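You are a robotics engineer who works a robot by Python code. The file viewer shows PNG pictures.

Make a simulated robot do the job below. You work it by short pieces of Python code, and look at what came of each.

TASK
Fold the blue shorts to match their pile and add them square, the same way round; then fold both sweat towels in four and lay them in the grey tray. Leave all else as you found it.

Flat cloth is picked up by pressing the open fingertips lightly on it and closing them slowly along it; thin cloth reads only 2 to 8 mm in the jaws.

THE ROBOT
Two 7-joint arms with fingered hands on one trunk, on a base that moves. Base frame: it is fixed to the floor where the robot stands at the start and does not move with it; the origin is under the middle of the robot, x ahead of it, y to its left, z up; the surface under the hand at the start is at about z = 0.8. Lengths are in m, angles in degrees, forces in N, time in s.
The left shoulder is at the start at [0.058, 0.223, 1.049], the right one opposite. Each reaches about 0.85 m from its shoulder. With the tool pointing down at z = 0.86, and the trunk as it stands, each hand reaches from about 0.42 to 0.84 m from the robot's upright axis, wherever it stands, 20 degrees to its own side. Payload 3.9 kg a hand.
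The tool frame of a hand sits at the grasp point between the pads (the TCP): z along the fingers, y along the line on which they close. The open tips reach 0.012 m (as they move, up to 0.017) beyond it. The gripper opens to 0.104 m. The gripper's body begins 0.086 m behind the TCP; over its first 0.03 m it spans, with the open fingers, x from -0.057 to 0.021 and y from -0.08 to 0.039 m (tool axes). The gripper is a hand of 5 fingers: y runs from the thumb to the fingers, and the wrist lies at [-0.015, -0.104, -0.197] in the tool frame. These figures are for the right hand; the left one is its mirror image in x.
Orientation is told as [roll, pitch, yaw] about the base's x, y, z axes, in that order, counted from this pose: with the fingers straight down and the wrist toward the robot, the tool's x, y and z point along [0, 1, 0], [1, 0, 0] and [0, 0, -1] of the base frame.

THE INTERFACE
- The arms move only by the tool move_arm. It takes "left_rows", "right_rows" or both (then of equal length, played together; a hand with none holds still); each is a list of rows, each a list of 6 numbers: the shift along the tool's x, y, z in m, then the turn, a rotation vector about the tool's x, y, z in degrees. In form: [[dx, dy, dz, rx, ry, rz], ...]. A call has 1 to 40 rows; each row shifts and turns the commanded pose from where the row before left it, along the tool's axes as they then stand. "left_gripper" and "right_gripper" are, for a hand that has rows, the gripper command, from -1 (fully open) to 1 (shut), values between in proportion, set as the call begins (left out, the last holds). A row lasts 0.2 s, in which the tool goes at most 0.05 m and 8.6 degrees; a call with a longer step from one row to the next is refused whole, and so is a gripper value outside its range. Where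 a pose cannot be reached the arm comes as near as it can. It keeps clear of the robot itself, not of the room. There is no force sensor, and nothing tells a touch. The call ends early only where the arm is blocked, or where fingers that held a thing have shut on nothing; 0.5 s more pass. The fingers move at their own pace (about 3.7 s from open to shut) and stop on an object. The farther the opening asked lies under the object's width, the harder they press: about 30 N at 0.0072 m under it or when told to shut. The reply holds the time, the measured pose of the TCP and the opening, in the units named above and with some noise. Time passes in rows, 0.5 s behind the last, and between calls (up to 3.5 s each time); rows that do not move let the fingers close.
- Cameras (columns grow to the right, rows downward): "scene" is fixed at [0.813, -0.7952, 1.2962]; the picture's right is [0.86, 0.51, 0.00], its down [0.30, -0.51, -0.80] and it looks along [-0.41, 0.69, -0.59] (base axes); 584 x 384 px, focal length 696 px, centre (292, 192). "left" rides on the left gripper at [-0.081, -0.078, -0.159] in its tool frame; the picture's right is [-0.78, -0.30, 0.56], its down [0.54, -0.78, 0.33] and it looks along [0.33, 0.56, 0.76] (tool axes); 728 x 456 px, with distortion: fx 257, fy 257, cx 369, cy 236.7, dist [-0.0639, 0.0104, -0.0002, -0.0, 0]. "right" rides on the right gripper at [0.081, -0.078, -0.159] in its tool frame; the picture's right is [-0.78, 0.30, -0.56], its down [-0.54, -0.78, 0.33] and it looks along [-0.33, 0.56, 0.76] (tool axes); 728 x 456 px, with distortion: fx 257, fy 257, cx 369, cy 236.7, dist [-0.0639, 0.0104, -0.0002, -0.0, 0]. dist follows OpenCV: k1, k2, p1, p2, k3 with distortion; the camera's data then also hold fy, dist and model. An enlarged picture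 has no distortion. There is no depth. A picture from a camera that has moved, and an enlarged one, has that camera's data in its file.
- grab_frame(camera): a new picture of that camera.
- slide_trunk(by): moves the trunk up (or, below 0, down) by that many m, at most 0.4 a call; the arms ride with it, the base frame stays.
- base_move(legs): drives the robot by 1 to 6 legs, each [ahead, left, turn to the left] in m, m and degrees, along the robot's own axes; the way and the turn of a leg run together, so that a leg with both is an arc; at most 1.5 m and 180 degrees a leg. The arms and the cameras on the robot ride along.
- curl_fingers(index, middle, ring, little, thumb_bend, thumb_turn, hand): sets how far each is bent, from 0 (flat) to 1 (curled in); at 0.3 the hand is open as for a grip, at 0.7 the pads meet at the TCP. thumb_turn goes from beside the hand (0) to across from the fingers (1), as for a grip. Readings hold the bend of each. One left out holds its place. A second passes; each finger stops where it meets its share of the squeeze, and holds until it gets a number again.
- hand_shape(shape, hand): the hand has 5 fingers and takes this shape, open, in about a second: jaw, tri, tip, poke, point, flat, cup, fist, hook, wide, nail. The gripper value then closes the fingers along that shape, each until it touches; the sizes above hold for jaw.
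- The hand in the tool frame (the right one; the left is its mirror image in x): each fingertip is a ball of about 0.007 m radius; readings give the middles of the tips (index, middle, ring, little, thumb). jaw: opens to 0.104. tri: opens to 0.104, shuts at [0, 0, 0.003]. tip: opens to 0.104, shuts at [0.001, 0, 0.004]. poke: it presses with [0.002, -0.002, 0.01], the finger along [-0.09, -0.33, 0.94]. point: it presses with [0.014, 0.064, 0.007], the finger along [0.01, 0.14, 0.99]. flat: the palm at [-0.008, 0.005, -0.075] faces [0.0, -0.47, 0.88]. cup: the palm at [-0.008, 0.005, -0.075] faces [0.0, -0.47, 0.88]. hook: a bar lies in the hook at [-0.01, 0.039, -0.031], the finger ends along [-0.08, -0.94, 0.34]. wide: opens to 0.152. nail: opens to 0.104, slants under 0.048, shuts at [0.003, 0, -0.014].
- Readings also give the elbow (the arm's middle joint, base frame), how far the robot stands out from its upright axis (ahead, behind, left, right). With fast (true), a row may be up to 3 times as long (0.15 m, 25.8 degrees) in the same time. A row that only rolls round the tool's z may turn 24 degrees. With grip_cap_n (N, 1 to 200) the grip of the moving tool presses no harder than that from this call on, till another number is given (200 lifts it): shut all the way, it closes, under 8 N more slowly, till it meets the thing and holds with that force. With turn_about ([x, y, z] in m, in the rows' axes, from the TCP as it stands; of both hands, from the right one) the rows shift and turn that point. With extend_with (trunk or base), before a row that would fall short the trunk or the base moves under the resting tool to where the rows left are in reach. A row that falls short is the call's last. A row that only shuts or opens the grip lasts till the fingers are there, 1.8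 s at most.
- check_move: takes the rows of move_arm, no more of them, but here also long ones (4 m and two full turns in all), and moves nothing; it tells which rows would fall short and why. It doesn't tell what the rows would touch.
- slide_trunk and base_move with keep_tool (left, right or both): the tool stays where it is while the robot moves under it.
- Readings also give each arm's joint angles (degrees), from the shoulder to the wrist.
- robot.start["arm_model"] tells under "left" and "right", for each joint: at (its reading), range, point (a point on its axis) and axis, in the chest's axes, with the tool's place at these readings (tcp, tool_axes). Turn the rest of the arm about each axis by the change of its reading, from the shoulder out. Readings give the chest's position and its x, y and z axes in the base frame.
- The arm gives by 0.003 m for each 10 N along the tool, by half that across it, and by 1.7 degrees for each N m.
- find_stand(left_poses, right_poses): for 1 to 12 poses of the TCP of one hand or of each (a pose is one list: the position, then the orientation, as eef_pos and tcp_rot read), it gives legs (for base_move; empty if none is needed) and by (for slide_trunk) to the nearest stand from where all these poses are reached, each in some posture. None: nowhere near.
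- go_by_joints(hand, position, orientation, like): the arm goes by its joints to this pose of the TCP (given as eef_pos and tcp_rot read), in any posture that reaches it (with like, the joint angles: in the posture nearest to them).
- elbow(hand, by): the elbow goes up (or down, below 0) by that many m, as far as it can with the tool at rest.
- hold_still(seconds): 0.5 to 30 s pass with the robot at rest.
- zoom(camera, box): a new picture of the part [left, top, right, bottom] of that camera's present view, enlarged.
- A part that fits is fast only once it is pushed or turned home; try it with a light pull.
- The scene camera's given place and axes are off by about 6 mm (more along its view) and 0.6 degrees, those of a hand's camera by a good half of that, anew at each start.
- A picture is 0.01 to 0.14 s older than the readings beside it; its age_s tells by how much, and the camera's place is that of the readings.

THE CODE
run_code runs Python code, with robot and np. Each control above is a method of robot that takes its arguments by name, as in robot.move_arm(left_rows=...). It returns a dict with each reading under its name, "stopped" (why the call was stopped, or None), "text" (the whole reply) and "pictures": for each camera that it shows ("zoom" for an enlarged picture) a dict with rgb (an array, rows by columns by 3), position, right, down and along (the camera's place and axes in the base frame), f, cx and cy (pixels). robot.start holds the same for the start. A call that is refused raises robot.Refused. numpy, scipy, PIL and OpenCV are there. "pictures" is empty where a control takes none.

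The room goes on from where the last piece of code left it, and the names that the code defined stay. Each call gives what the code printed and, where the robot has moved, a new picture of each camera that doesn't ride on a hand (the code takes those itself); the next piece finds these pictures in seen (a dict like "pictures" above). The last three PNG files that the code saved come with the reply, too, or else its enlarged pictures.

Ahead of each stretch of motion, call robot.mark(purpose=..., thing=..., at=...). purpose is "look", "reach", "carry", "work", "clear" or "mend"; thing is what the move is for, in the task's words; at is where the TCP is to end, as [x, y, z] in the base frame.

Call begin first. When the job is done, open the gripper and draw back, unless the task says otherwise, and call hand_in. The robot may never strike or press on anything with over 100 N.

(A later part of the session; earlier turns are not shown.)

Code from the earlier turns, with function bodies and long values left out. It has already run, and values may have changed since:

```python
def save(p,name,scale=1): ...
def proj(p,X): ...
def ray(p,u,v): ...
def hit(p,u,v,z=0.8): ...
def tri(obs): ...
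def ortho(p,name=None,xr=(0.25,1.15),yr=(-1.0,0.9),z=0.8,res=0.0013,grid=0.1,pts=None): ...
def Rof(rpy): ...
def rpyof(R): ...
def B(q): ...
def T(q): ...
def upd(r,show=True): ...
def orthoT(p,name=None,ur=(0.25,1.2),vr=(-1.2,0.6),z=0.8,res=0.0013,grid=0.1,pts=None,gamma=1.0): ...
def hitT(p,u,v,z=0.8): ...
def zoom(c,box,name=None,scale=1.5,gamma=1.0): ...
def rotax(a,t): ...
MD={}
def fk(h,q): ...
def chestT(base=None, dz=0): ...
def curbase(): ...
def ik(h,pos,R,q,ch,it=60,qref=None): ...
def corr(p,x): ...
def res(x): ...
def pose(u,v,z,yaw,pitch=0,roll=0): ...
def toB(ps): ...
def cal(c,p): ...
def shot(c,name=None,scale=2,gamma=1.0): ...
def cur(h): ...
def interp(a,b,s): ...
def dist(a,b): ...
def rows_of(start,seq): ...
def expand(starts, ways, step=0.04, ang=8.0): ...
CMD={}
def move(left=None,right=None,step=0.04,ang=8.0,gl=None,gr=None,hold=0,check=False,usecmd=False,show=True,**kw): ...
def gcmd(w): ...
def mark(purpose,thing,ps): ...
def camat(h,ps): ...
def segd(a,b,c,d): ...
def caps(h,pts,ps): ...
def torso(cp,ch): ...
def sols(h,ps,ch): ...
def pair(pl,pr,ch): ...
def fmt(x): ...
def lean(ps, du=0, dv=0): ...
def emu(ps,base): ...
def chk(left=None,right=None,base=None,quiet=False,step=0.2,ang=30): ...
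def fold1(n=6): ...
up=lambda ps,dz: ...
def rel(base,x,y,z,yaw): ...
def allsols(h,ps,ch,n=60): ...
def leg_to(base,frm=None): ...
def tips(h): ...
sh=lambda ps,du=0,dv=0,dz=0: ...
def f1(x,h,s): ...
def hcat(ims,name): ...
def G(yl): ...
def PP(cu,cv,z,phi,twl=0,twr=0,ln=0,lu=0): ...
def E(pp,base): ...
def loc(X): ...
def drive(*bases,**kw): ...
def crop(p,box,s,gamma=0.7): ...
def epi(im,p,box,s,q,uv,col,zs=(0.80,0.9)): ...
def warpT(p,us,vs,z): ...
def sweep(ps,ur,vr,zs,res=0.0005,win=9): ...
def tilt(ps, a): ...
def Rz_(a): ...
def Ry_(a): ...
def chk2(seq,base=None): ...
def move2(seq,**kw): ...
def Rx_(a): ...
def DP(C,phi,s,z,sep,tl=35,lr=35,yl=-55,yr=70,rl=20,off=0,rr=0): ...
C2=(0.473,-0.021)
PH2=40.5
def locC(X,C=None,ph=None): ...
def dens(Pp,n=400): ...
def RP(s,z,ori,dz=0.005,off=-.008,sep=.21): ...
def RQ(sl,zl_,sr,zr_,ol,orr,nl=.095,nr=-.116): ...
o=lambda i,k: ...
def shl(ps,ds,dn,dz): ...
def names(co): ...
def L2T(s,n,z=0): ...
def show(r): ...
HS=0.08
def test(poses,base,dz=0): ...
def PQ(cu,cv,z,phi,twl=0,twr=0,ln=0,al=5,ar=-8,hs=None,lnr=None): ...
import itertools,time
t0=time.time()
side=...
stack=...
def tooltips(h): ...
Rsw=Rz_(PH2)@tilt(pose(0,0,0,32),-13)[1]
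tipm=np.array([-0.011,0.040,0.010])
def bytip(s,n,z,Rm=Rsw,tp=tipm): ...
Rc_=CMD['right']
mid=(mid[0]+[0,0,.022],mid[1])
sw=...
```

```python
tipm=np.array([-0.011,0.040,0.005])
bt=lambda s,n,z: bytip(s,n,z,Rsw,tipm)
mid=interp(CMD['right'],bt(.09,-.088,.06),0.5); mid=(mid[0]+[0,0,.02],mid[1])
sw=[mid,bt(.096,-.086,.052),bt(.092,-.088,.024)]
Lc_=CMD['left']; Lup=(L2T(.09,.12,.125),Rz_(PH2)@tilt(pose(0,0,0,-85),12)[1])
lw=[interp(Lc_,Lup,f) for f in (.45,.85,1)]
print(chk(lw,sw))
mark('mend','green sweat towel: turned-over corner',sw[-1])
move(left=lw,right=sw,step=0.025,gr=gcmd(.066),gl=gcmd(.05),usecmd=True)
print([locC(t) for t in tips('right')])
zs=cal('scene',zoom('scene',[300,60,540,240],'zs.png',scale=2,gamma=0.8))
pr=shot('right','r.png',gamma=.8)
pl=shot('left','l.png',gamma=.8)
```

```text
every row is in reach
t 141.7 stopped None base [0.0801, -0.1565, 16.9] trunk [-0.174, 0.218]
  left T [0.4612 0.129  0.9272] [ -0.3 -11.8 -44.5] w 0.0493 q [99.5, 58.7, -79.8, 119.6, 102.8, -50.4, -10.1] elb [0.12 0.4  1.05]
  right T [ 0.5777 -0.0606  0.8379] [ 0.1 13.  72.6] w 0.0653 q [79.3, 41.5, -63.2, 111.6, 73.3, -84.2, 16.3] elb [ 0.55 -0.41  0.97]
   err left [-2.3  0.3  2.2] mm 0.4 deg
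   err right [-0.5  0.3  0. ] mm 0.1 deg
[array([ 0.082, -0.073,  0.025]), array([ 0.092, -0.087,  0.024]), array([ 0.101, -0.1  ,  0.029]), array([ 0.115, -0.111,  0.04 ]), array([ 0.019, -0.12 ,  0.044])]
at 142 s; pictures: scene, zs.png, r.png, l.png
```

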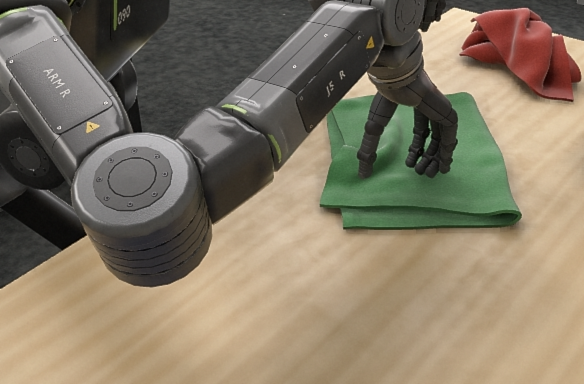

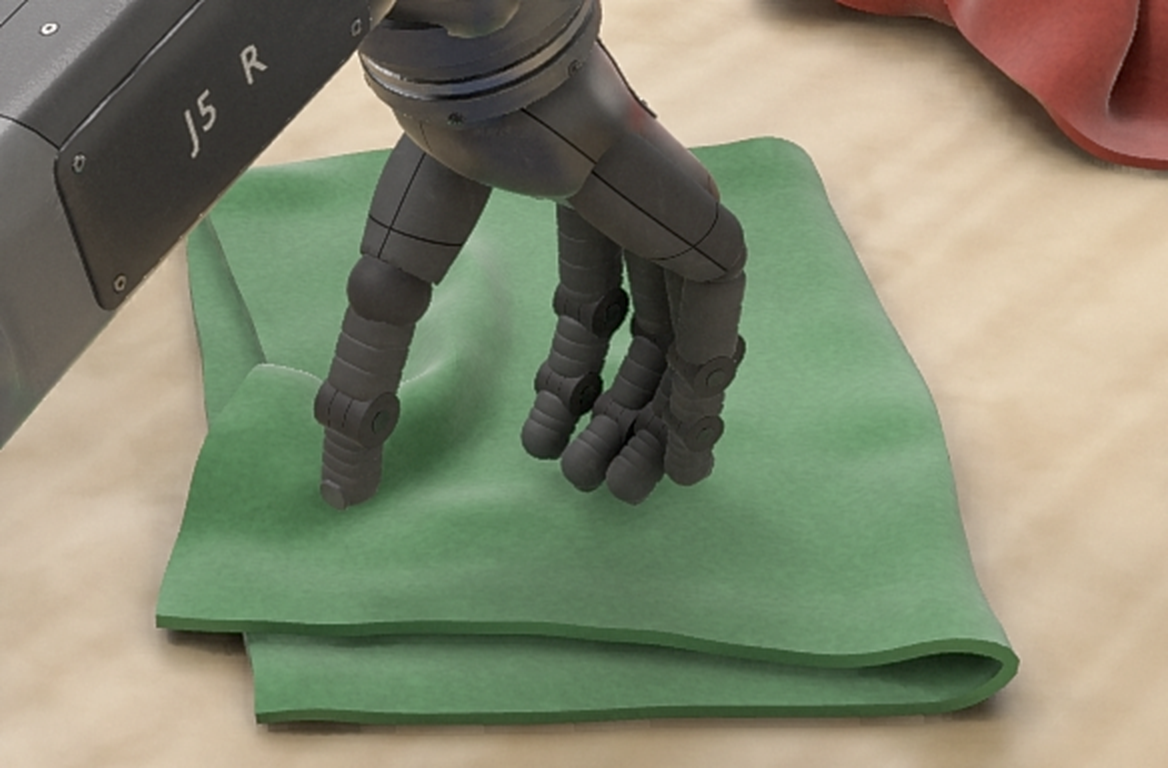

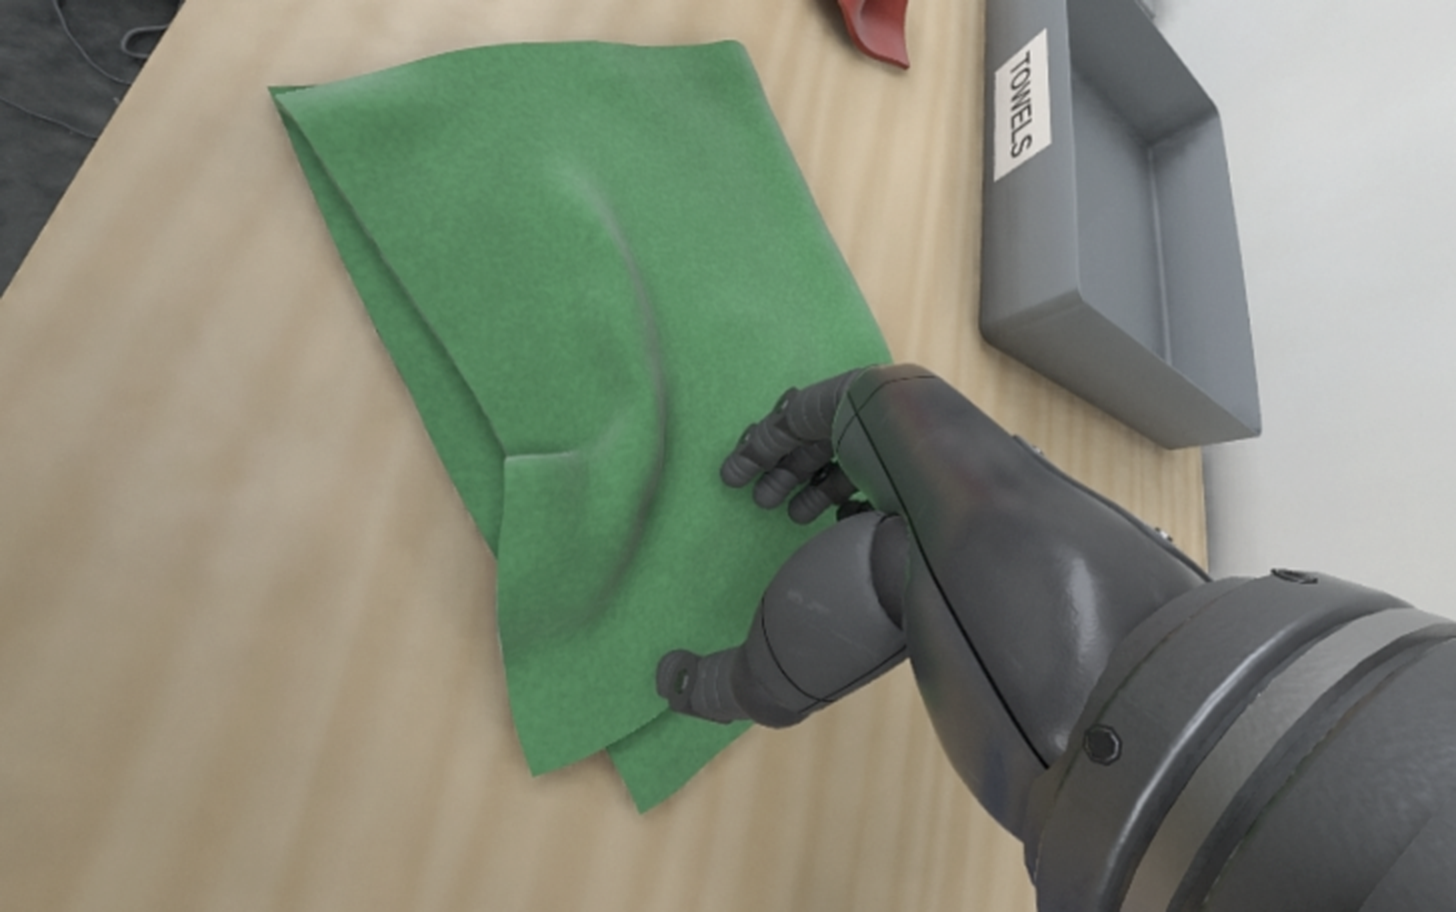

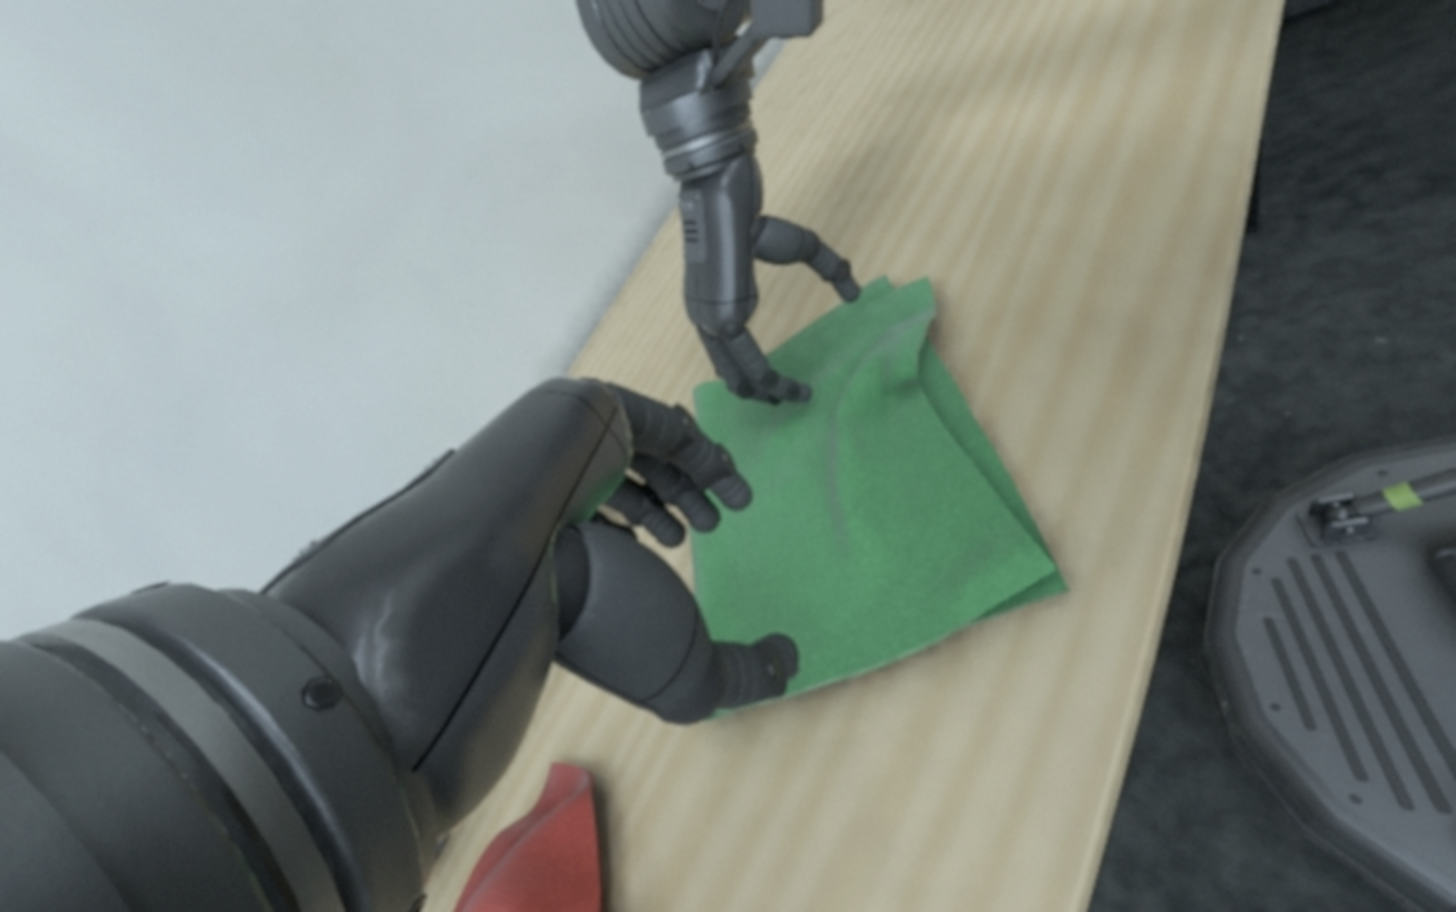

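```python
def orthoL(p,name,sr=(-.08,.26),nr=(-.23,.18),z=.808,res=0.0005,C=None,ph=None,gamma=.8,grid=.05):
    C=C2 if C is None else C; ph=PH2 if ph is None else ph
    q=dict(p); Rz=Rz_(-ph)
    q['position']=Rz@(T(p['position'])-[C[0],C[1],0])
    for k in('right','down','along'): q[k]=Rz@T(p[k])
    q['rgb']=np.clip((p['rgb']/255.)**gamma*255,0,255).astype(np.uint8)
    return ortho(q,name,sr,nr,z,res,grid,None)
orthoL(pr,'o1.png'); orthoL(zs,'o2.png')
for nm,obs in [('corner',[(zs,158/2,620/2),(pr,533/2,775/2),(pl,927/2,278/2)]),('ridge',[(zs,262/2,366/2),(pr,505/2,457/2)])]:
    X,e=tri(obs); print(nm,locC(T(X)),e)
```

```text
corner [-0.035 -0.131  0.008] [array([-3.9, -1.1]), array([ 5.9, -2.5]), array([ 1.3, -0.3])]
ridge [ 0.004 -0.028  0.025] [array([-3.6,  0.3]), array([ 3.3, -1.3])]
at 142 s; pictures: o1.png, o2.png
```

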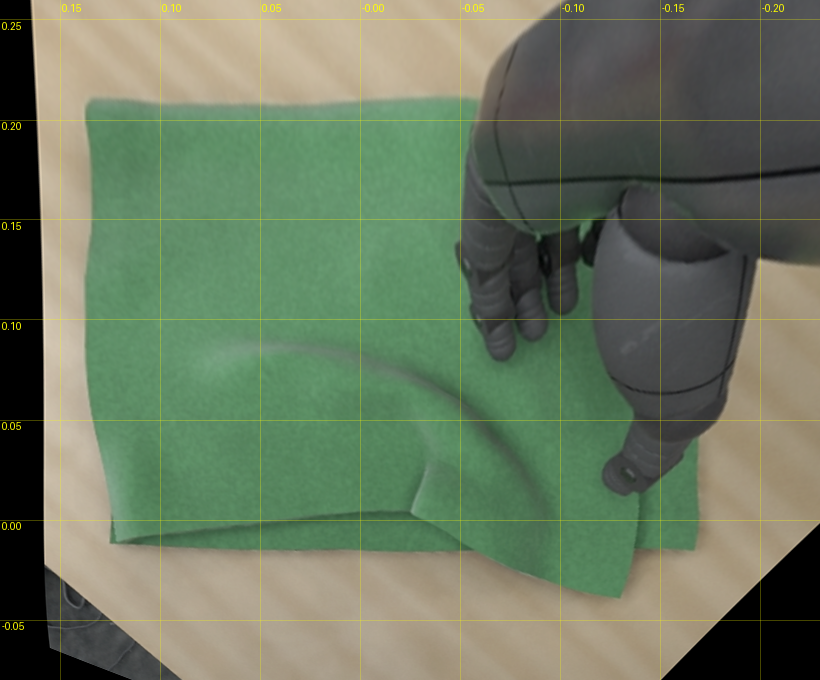

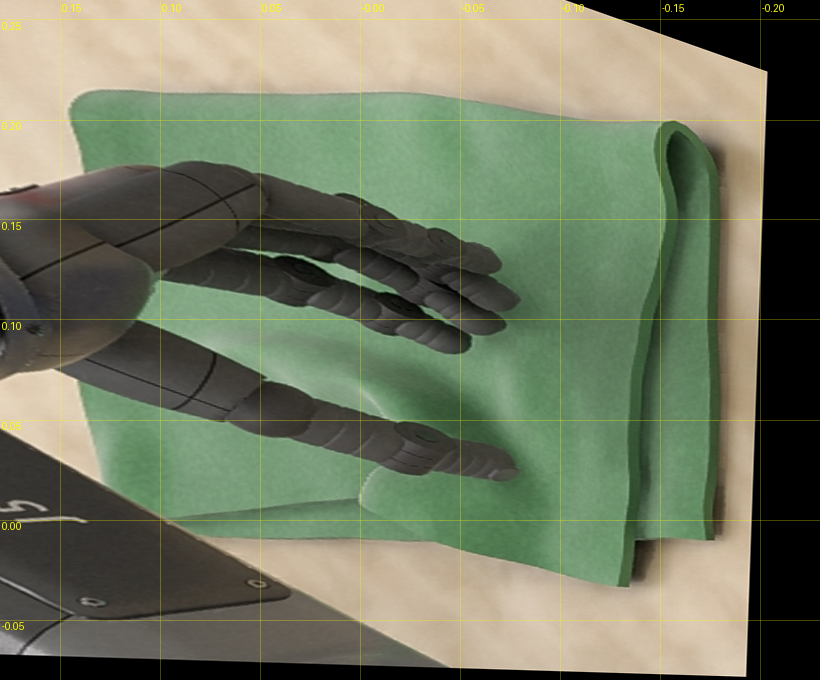

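```python
th=tooltips('right')[4]; print(th)
Rth=Rz_(PH2)@tilt(pose(0,0,0,12),15)[1]
bth=lambda s,n,z: bytip(s,n,z,Rth,th)
sw=[bth(-.018,-.116,.04),bth(-.022,-.116,.02),bth(-.022,-.116,.0100),bth(-.019,-.151,.0100),bth(-.019,-.151,.035)]
t=chk(right=sw); print(t)
tt=tooltips('right')
for p in sw: print([locC(p[0]+p[1]@q).tolist() for q in tt])
if t.startswith('every'):
    mark('work','green sweat towel: smooth the upper layer',sw[-1])
    move(right=sw,step=[.025,.012,.006,.007,.013],ang=7,usecmd=True)
    zs=cal('scene',zoom('scene',[300,60,540,240],'zs.png',scale=2,gamma=0.8))
    pr=shot('right','r.png',gamma=.8); pl=shot('left'); orthoL(pl,'o1.png')
```

```text
[ 0.0003 -0.0415  0.003 ]
every row is in reach
[[0.058, -0.094, 0.06], [0.062, -0.11, 0.059], [0.064, -0.127, 0.064], [0.067, -0.142, 0.076], [-0.018, -0.116, 0.04]]
[[0.054, -0.094, 0.04], [0.058, -0.11, 0.039], [0.06, -0.127, 0.044], [0.063, -0.142, 0.056], [-0.022, -0.116, 0.02]]
[[0.054, -0.094, 0.03], [0.058, -0.11, 0.029], [0.06, -0.127, 0.034], [0.063, -0.142, 0.046], [-0.022, -0.116, 0.01]]
[[0.057, -0.129, 0.03], [0.061, -0.145, 0.029], [0.063, -0.162, 0.034], [0.066, -0.177, 0.046], [-0.019, -0.151, 0.01]]
[[0.057, -0.129, 0.055], [0.061, -0.145, 0.054], [0.063, -0.162, 0.059], [0.066, -0.177, 0.071], [-0.019, -0.151, 0.035]]
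t 145.6 stopped None base [0.0802, -0.1565, 16.9] trunk [-0.174, 0.218]
  left T [0.4615 0.1283 0.9269] [ -0.3 -11.8 -44.5] w 0.0493 q [99.4, 58.6, -79.9, 119.4, 102.7, -50.4, -10.1] elb [0.12 0.4  1.05]
  right T [ 0.5795 -0.1174  0.8489] [ -0.2 -14.9  52.5] w 0.0658 q [61.3, 67.0, -55.7, 137.4, 45.0, -58.7, 44.4] elb [ 0.48 -0.55  0.97]
   err right [-1.3 -0.3  0.3] mm 0.2 deg
at 146 s; pictures: scene, zs.png, r.png, o1.png
```

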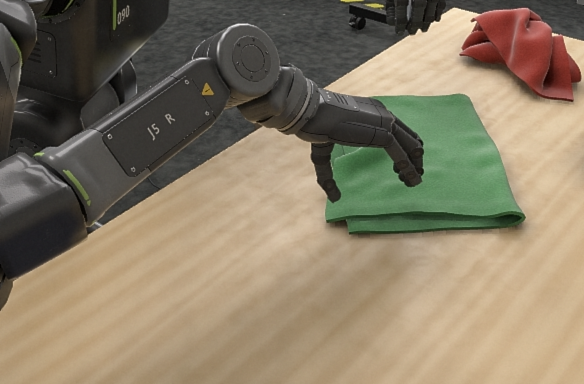

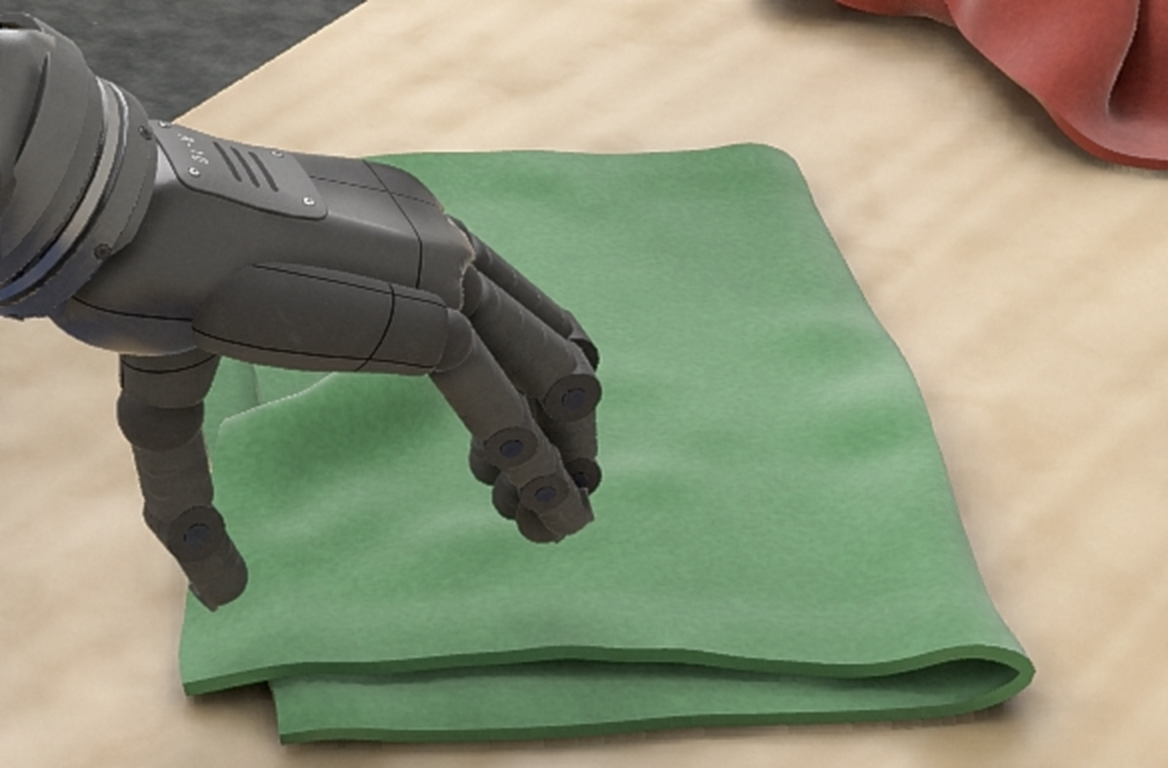

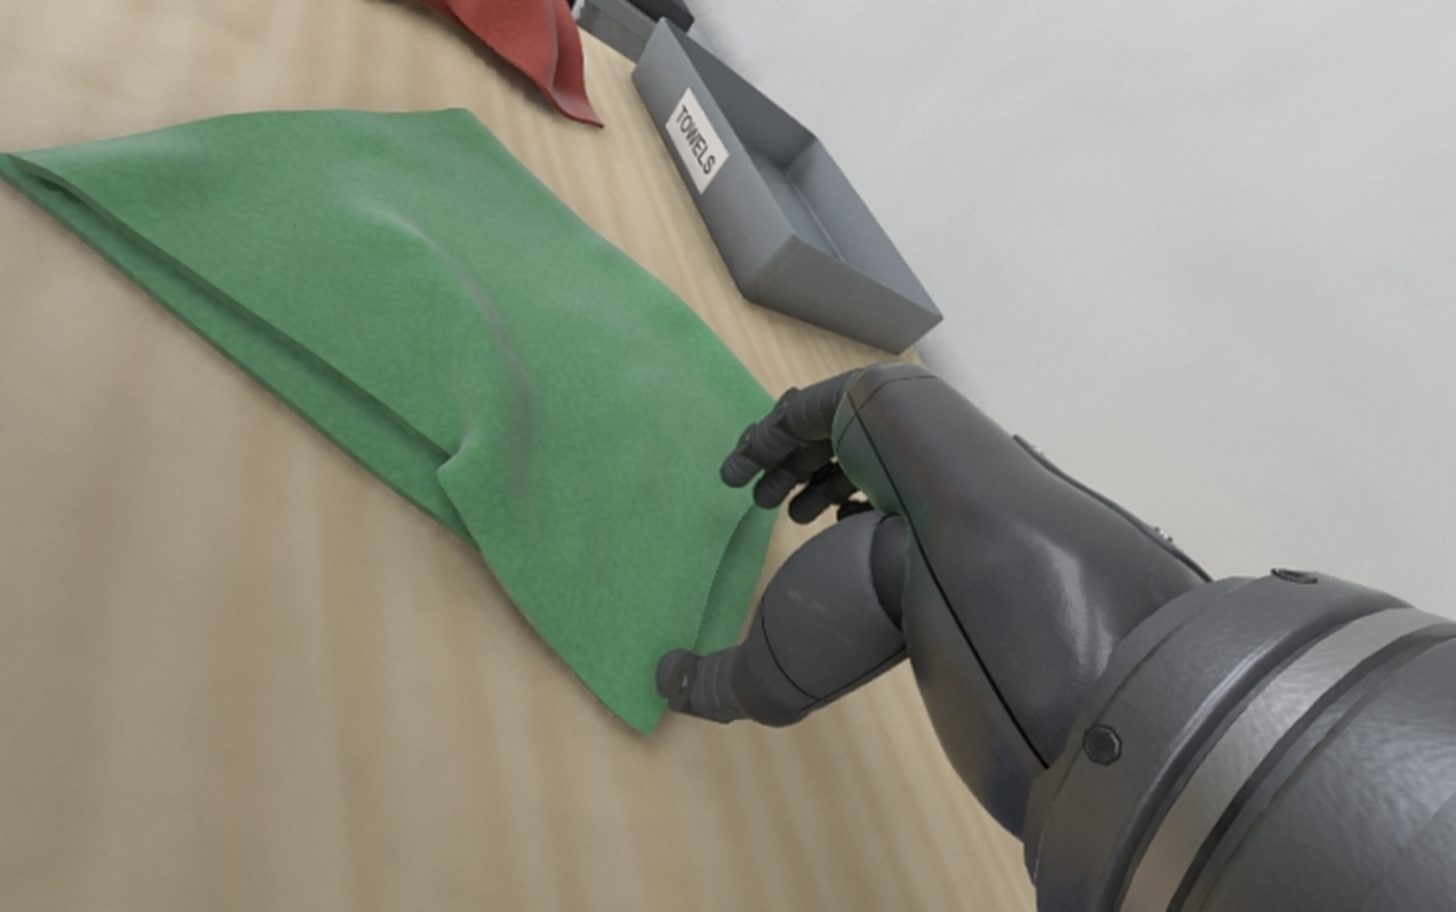

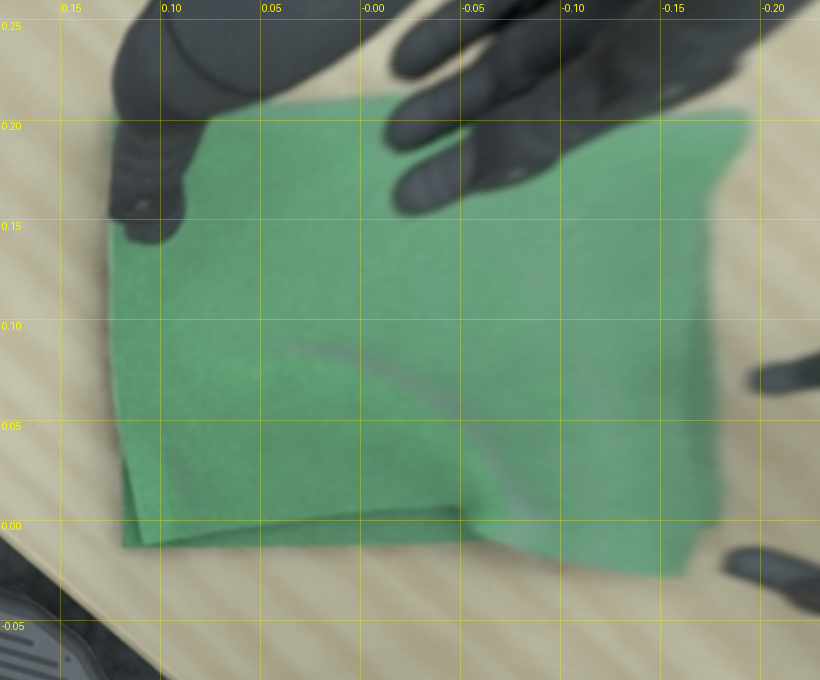

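```python
zr=cal('right',zoom('right',[160,170,290,290],'zr.png',scale=2,gamma=0.7))
zl=cal('left',zoom('left',[400,130,530,240],'zl.png',scale=2,gamma=0.7))
orthoL(pr,'o2.png')
```

```text
at 146 s; pictures: zr.png, zl.png, o2.png
```

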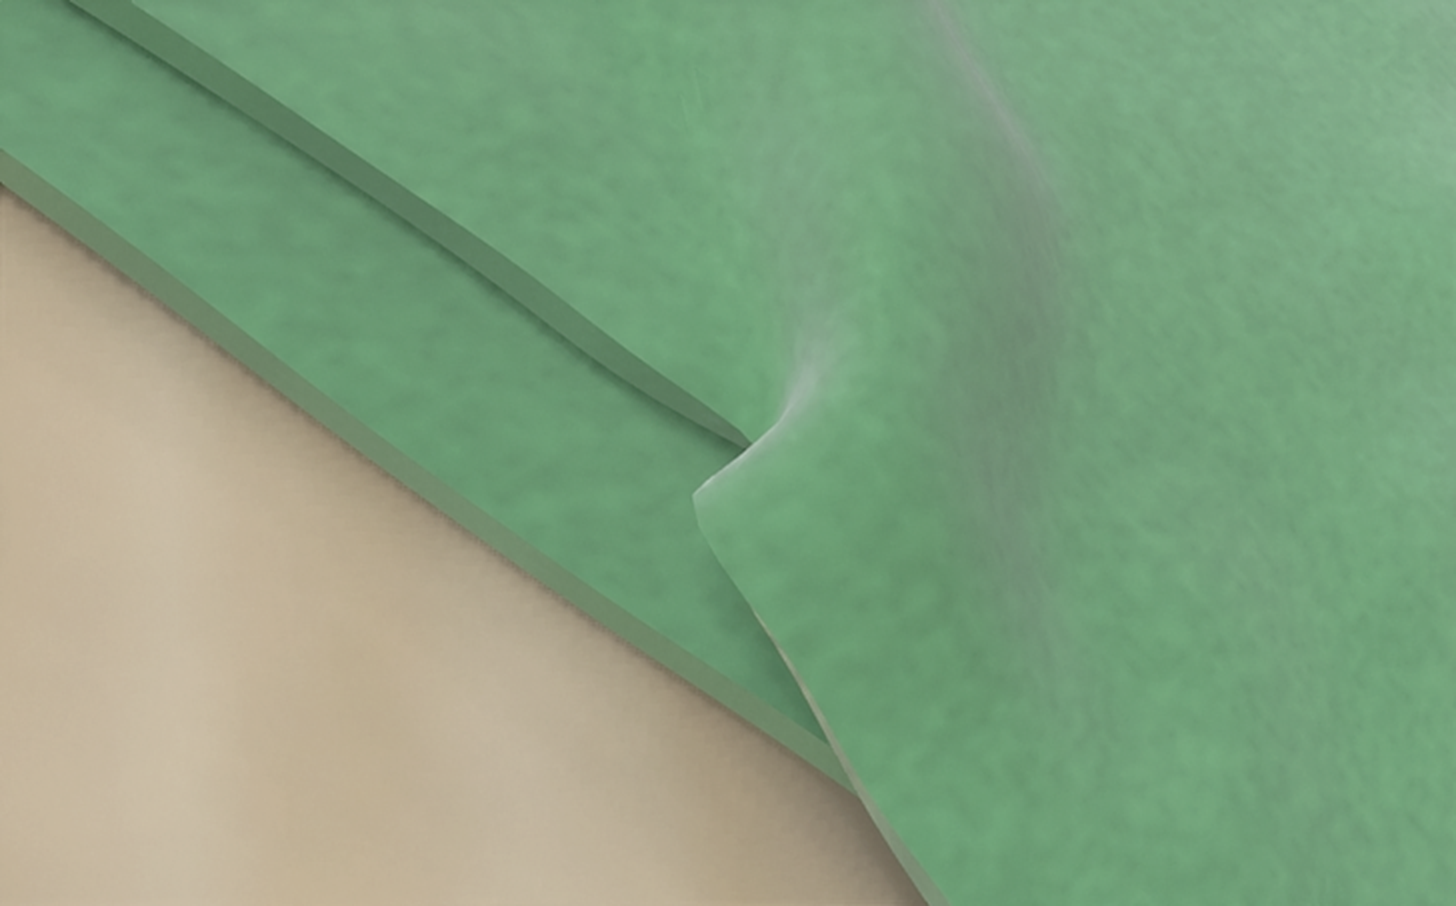

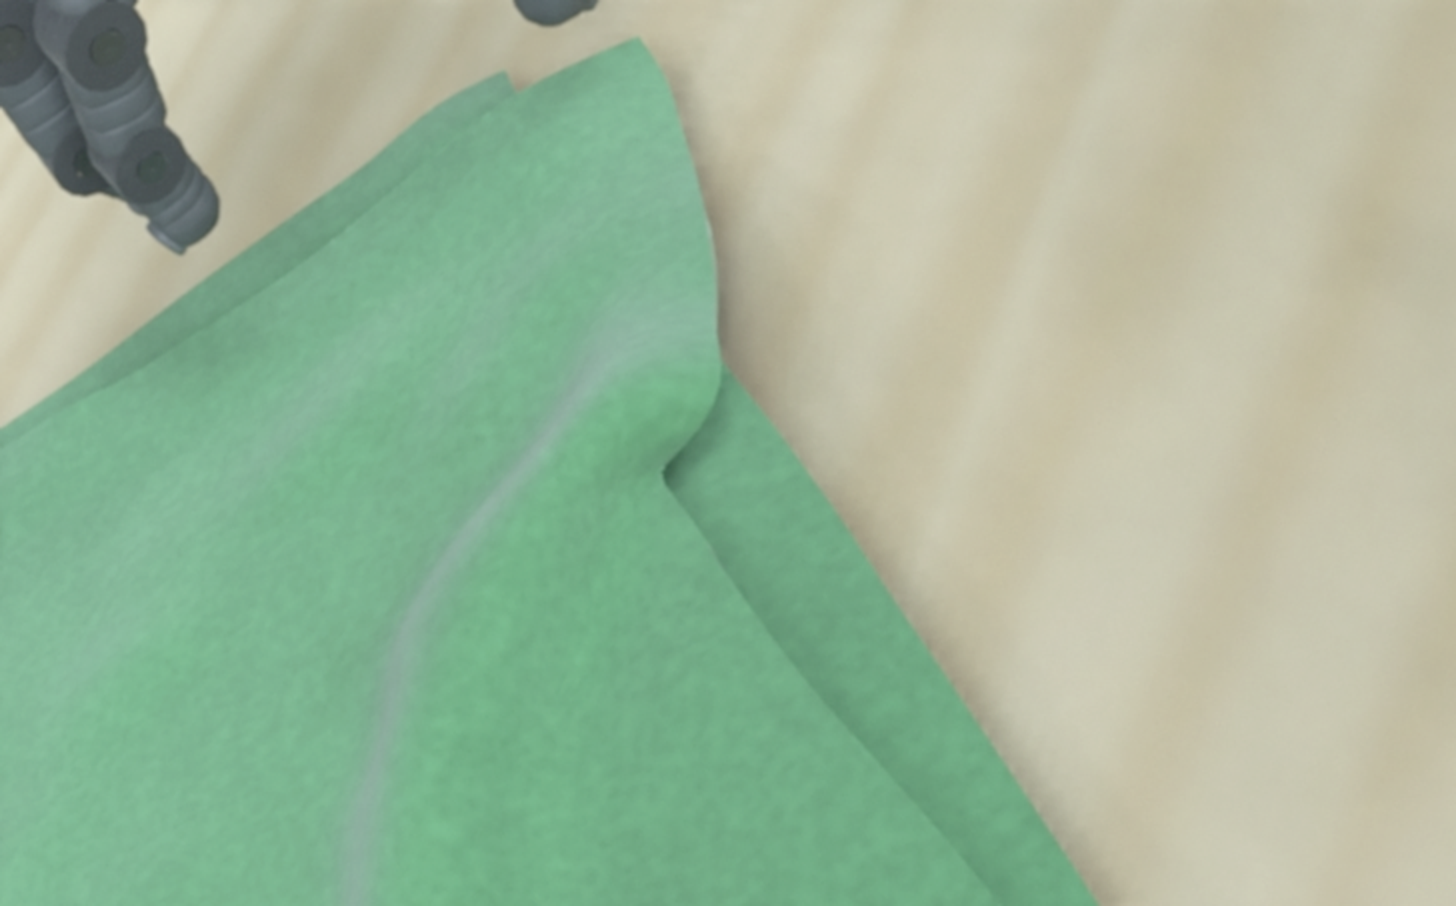

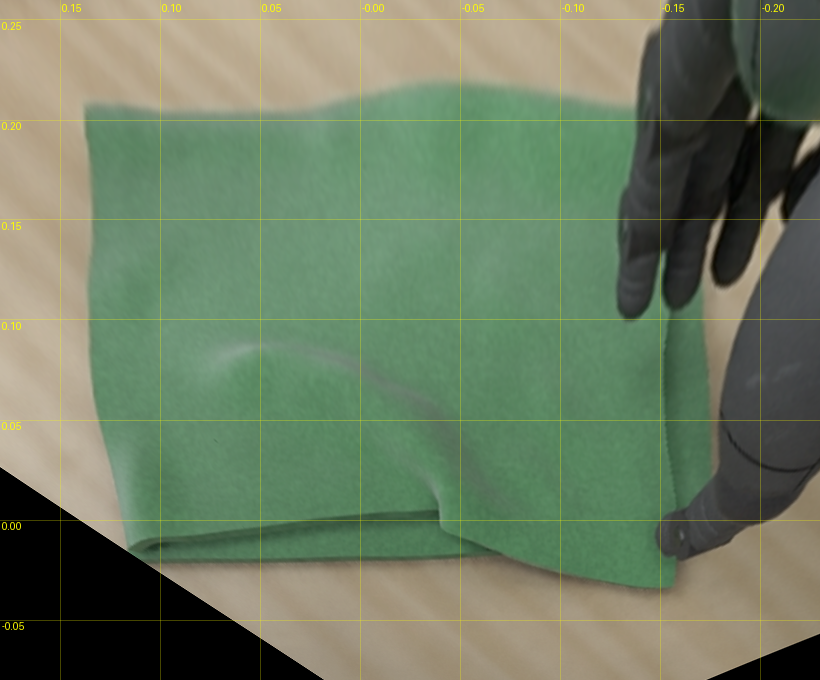

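```python
Pn=L2T(-.014,-.030); Pf=L2T(.208,-.021); dvec=(Pf-Pn)/np.linalg.norm(Pf-Pn); aL=np.degrees(np.arctan2(dvec[1],dvec[0])); print(Pn,Pf,aL)
def GP(z,tl=4,tr=3,inl=.008,inr=.020,twl=15):
    l=tilt(pose(*(Pf-dvec*inl)[:2],z,aL-180+twl),tl); r=tilt(pose(*(Pn+dvec*inr)[:2],z,aL),tr)
    return l,r
for base in [(0.1,0.1,-10),(0.08,0.1,-12),(0.08,0.06,-8),(0.1,0.13,-15),(0.08,0.12,-18),(0.06,0.08,-12),(0.1,0.16,-20)]:
    print(base,[show(pair(*GP(z),chestT(base))) for z in(.815,.90)])
```

```text
[ 0.48183776 -0.05290445  0.8       ] [0.64480285 0.09811667 0.8       ] 42.821530589832726
(0.1, 0.1, -10) [(np.float64(0.088), [87, 30, -76, 71, 116, -82, -74], [67, 46, -62, 129, 59, -69, 23]), (np.float64(0.088), [93, 29, -70, 71, 117, -89, -68], [78, 44, -56, 129, 71, -78, 26])]
(0.08, 0.1, -12) [(np.float64(0.088), [87, 30, -76, 67, 117, -83, -77], [69, 41, -63, 123, 60, -68, 20]), (np.float64(0.088), [93, 30, -70, 67, 117, -91, -70], [80, 40, -58, 123, 72, -77, 22])]
(0.08, 0.06, -8) [(np.float64(0.088), [88, 29, -75, 64, 117, -86, -81], [69, 39, -64, 126, 55, -72, 27]), (np.float64(0.088), [94, 28, -70, 64, 118, -94, -74], [80, 38, -59, 126, 67, -79, 30])]
(0.1, 0.13, -15) [(np.float64(0.088), [87, 34, -76, 75, 116, -78, -71], [68, 44, -62, 124, 64, -67, 15]), (np.float64(0.088), [93, 33, -70, 75, 117, -86, -64], [79, 42, -57, 124, 75, -76, 18])]
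(0.08, 0.12, -18) [(np.float64(0.088), [87, 38, -76, 73, 117, -80, -73], [71, 36, -64, 118, 64, -68, 13]), (np.float64(0.088), [93, 37, -70, 73, 118, -88, -66], [81, 35, -60, 118, 74, -75, 16])]
(0.06, 0.08, -12) [(np.float64(0.088), [88, 30, -75, 61, 117, -86, -81], [71, 36, -65, 118, 59, -69, 20]), (np.float64(0.088), [94, 29, -70, 61, 117, -94, -75], [81, 35, -60, 118, 70, -77, 22])]
(0.1, 0.16, -20) [(np.float64(0.088), [87, 38, -77, 78, 116, -75, -67], [69, 41, -62, 119, 68, -66, 7]), (np.float64(0.088), [92, 37, -70, 78, 117, -84, -61], [80, 40, -57, 119, 78, -75, 11])]
at 146 s; pictures: none, as the robot has not moved
```

```python
BP=(0.1,0.10,-10)
hv=GP(.875); he=E(hv,BP)
midr=interp(CMD['right'],he[1],.4); midr=(midr[0]+[0,0,.015],midr[1])
seqh=[(interp(CMD['left'],he[0],.4),midr),he]
t=chk2(seqh); print(t)
if t.startswith('every'):
    mark('reach','green sweat towel: middle of both sides for the second fold',hv[1])
    move2(seqh,step=.035,ang=8,gl=gcmd(.042),gr=gcmd(.054),usecmd=True)
    drive(BP)
    pl=shot('left','l.png',gamma=.8); pr=shot('right','r.png',gamma=.8); ps=shot('scene')
    print(cur('left')[0]-hv[0][0],cur('right')[0]-hv[1][0])
```

```text
every row is in reach
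t 147.5 stopped None base [0.0802, -0.1565, 16.9] trunk [-0.174, 0.218]
  left T [0.5457 0.1557 0.8768] [ -0.4  -4.3 -87.6] w 0.0405 q [94.7, 30.8, -77.6, 72.1, 121.9, -84.5, -70.9] elb [0.26 0.34 1.03]
  right T [ 0.5035 -0.0346  0.8749] [-0.2 -3.1 77.5] w 0.0535 q [78.0, 45.2, -61.3, 130.1, 68.0, -73.6, 27.0] elb [ 0.55 -0.43  0.97]
   err left [-2.6  0.1  1.8] mm 0.5 deg
   err right [-2.5 -0.7 -0.1] mm 0.2 deg
t 149.9 stopped None base [0.1102, 0.085, -17.4] trunk [-0.173, 0.218]
  left T [0.6382 0.0977 0.8759] [  -0.4   -4.1 -122. ] w 0.0405 q [94.7, 30.7, -77.6, 72.2, 121.7, -84.4, -70.7] elb [0.51 0.41 1.03]
  right T [ 0.4972 -0.035   0.8746] [-0.1 -3.  43.1] w 0.0535 q [78.1, 45.1, -61.3, 129.8, 68.2, -73.7, 26.8] elb [ 0.31 -0.39  0.97]
base T [ 0.098  0.099 -9.7  ]
[-0.00076944  0.00500726  0.0009    ] [ 0.00066535  0.00430877 -0.0004    ]
at 150 s; pictures: scene, l.png, r.png
```

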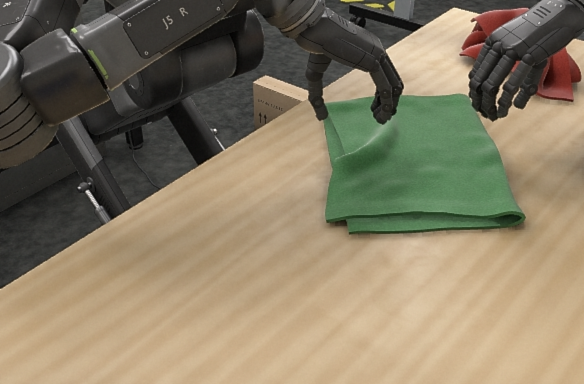

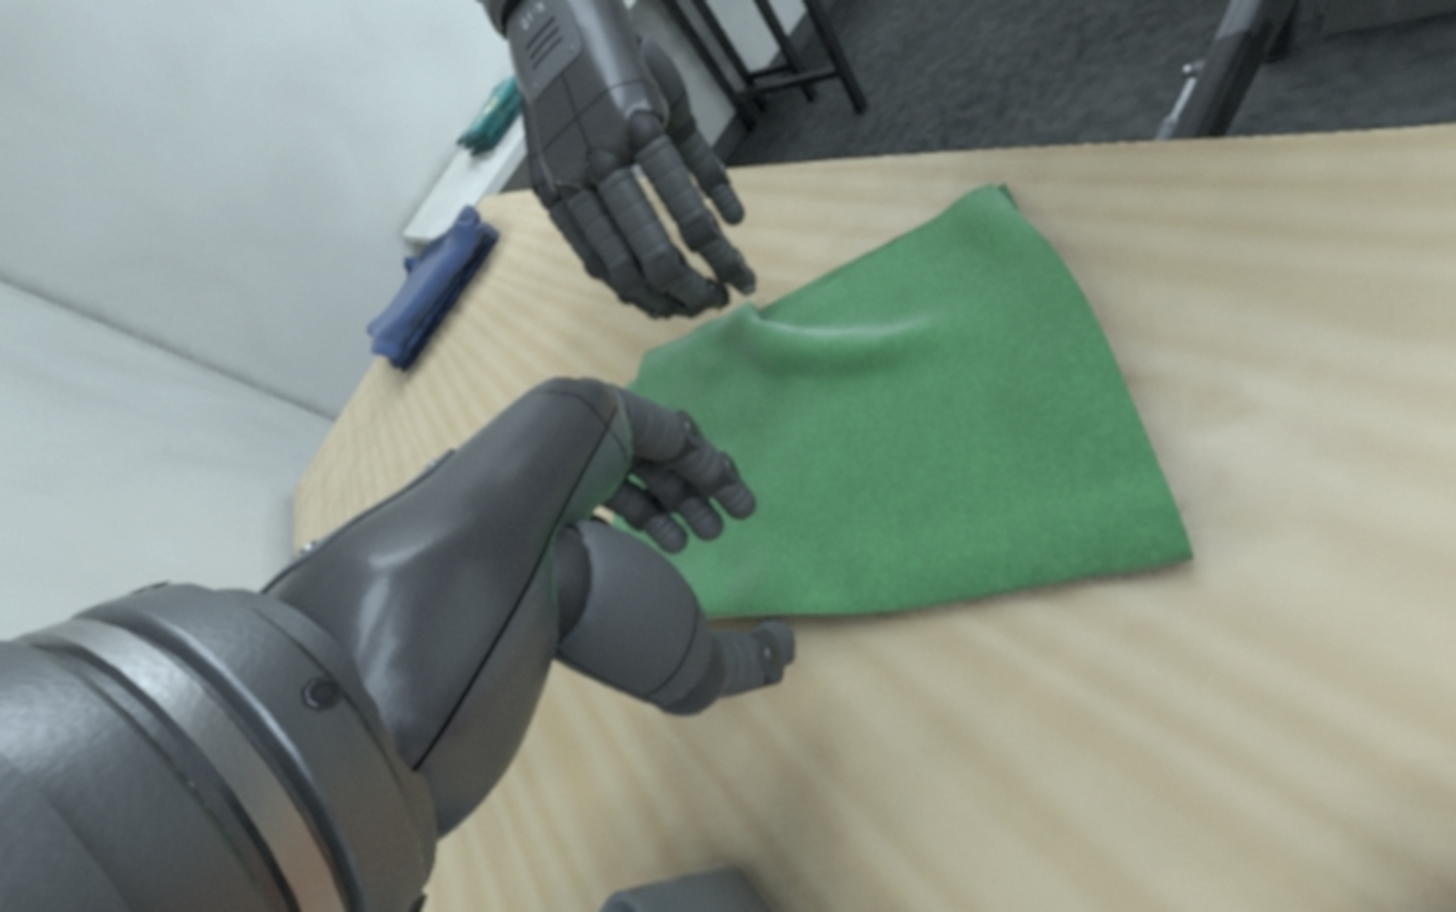

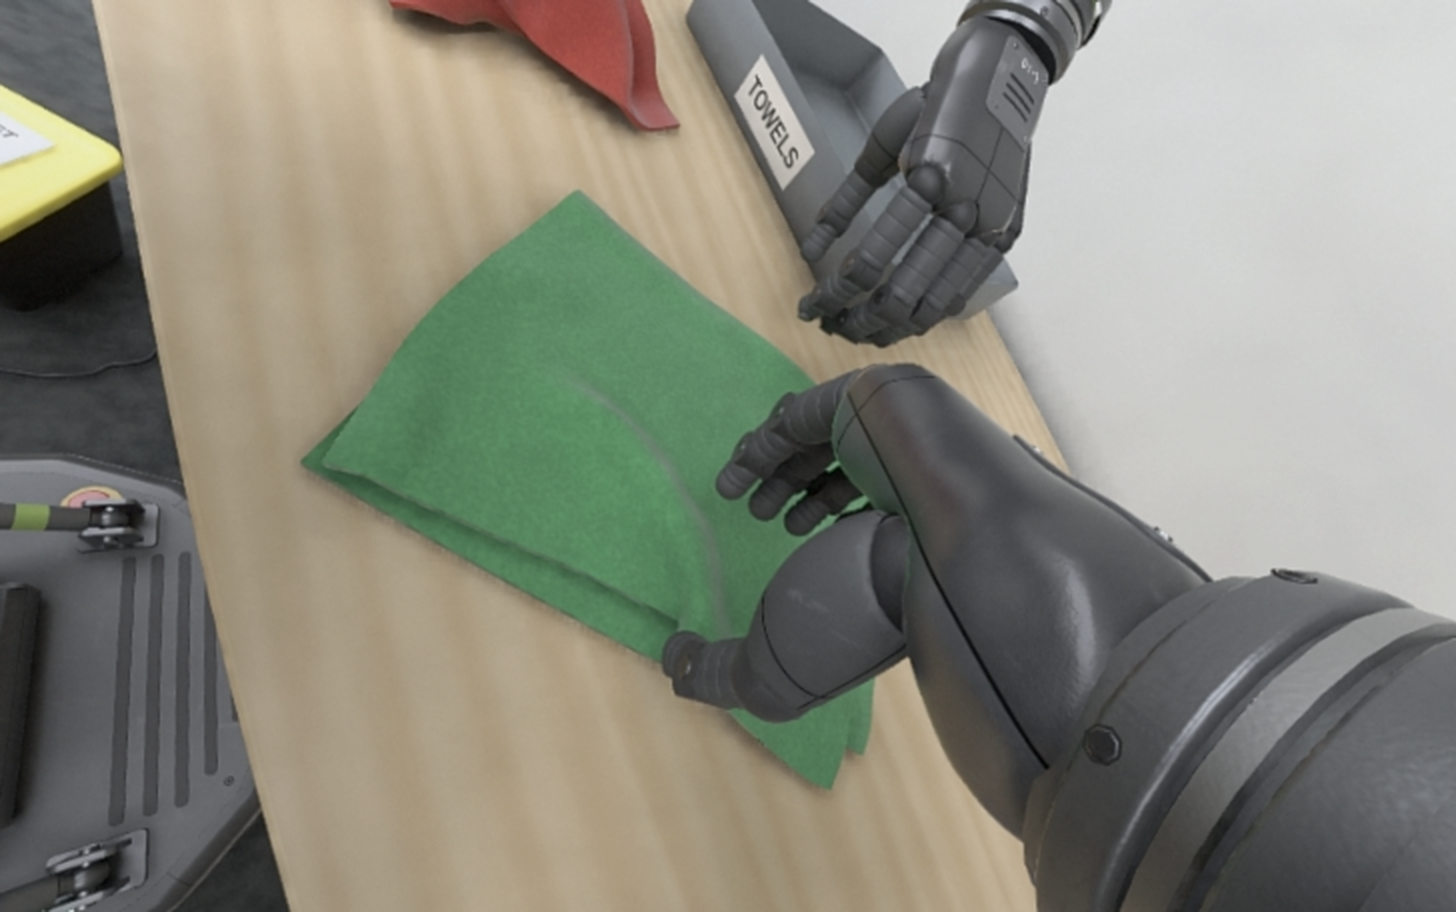

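```python
orthoL(pl,'o1.png',z=.812); orthoL(pr,'o2.png',z=.804); orthoL(ps,'o3.png',z=.808)
print([locC(t) for t in tips('left')]); print([locC(t) for t in tips('right')])
for nm,obs in [('Ql',[(pr,301/2,462/2),(pl,1004/2,183/2)]),('crease l',[(pr,579/2,190/2),(pl,1192/2,556/2),(ps,462,95)]),('Ur',[(pr,831/2,789/2),(ps,326.5,221)]),('Qr',[(pr,866/2,752/2),(ps,349.5,233)])]:
    X,e=tri(obs); print(nm,locC(T(X)),e)
```

```text
[array([ 0.174, -0.02 ,  0.074]), array([ 0.179, -0.035,  0.074]), array([ 0.183, -0.052,  0.078]), array([ 0.188, -0.068,  0.09 ]), array([ 0.23 , -0.009,  0.071])]
[array([ 0.043, -0.019,  0.073]), array([ 0.044, -0.036,  0.073]), array([ 0.046, -0.052,  0.076]), array([ 0.048, -0.067,  0.089]), array([-0.025, -0.028,  0.07 ])]
Ql [-0.017  0.118  0.005] [array([2.1, 1.2]), array([ 1.2, -1. ])]
crease l [0.204 0.127 0.009] [array([0.5, 0.6]), array([ 3.1, -9.5]), array([4. , 1.8])]
Ur [-0.029 -0.158  0.005] [array([ 0.5, -1.6]), array([-1.4,  0.2])]
Qr [-0.003 -0.18   0.005] [array([ 0.2, -0.6]), array([-0.6,  0.1])]
at 150 s; pictures: o1.png, o2.png, o3.png
```

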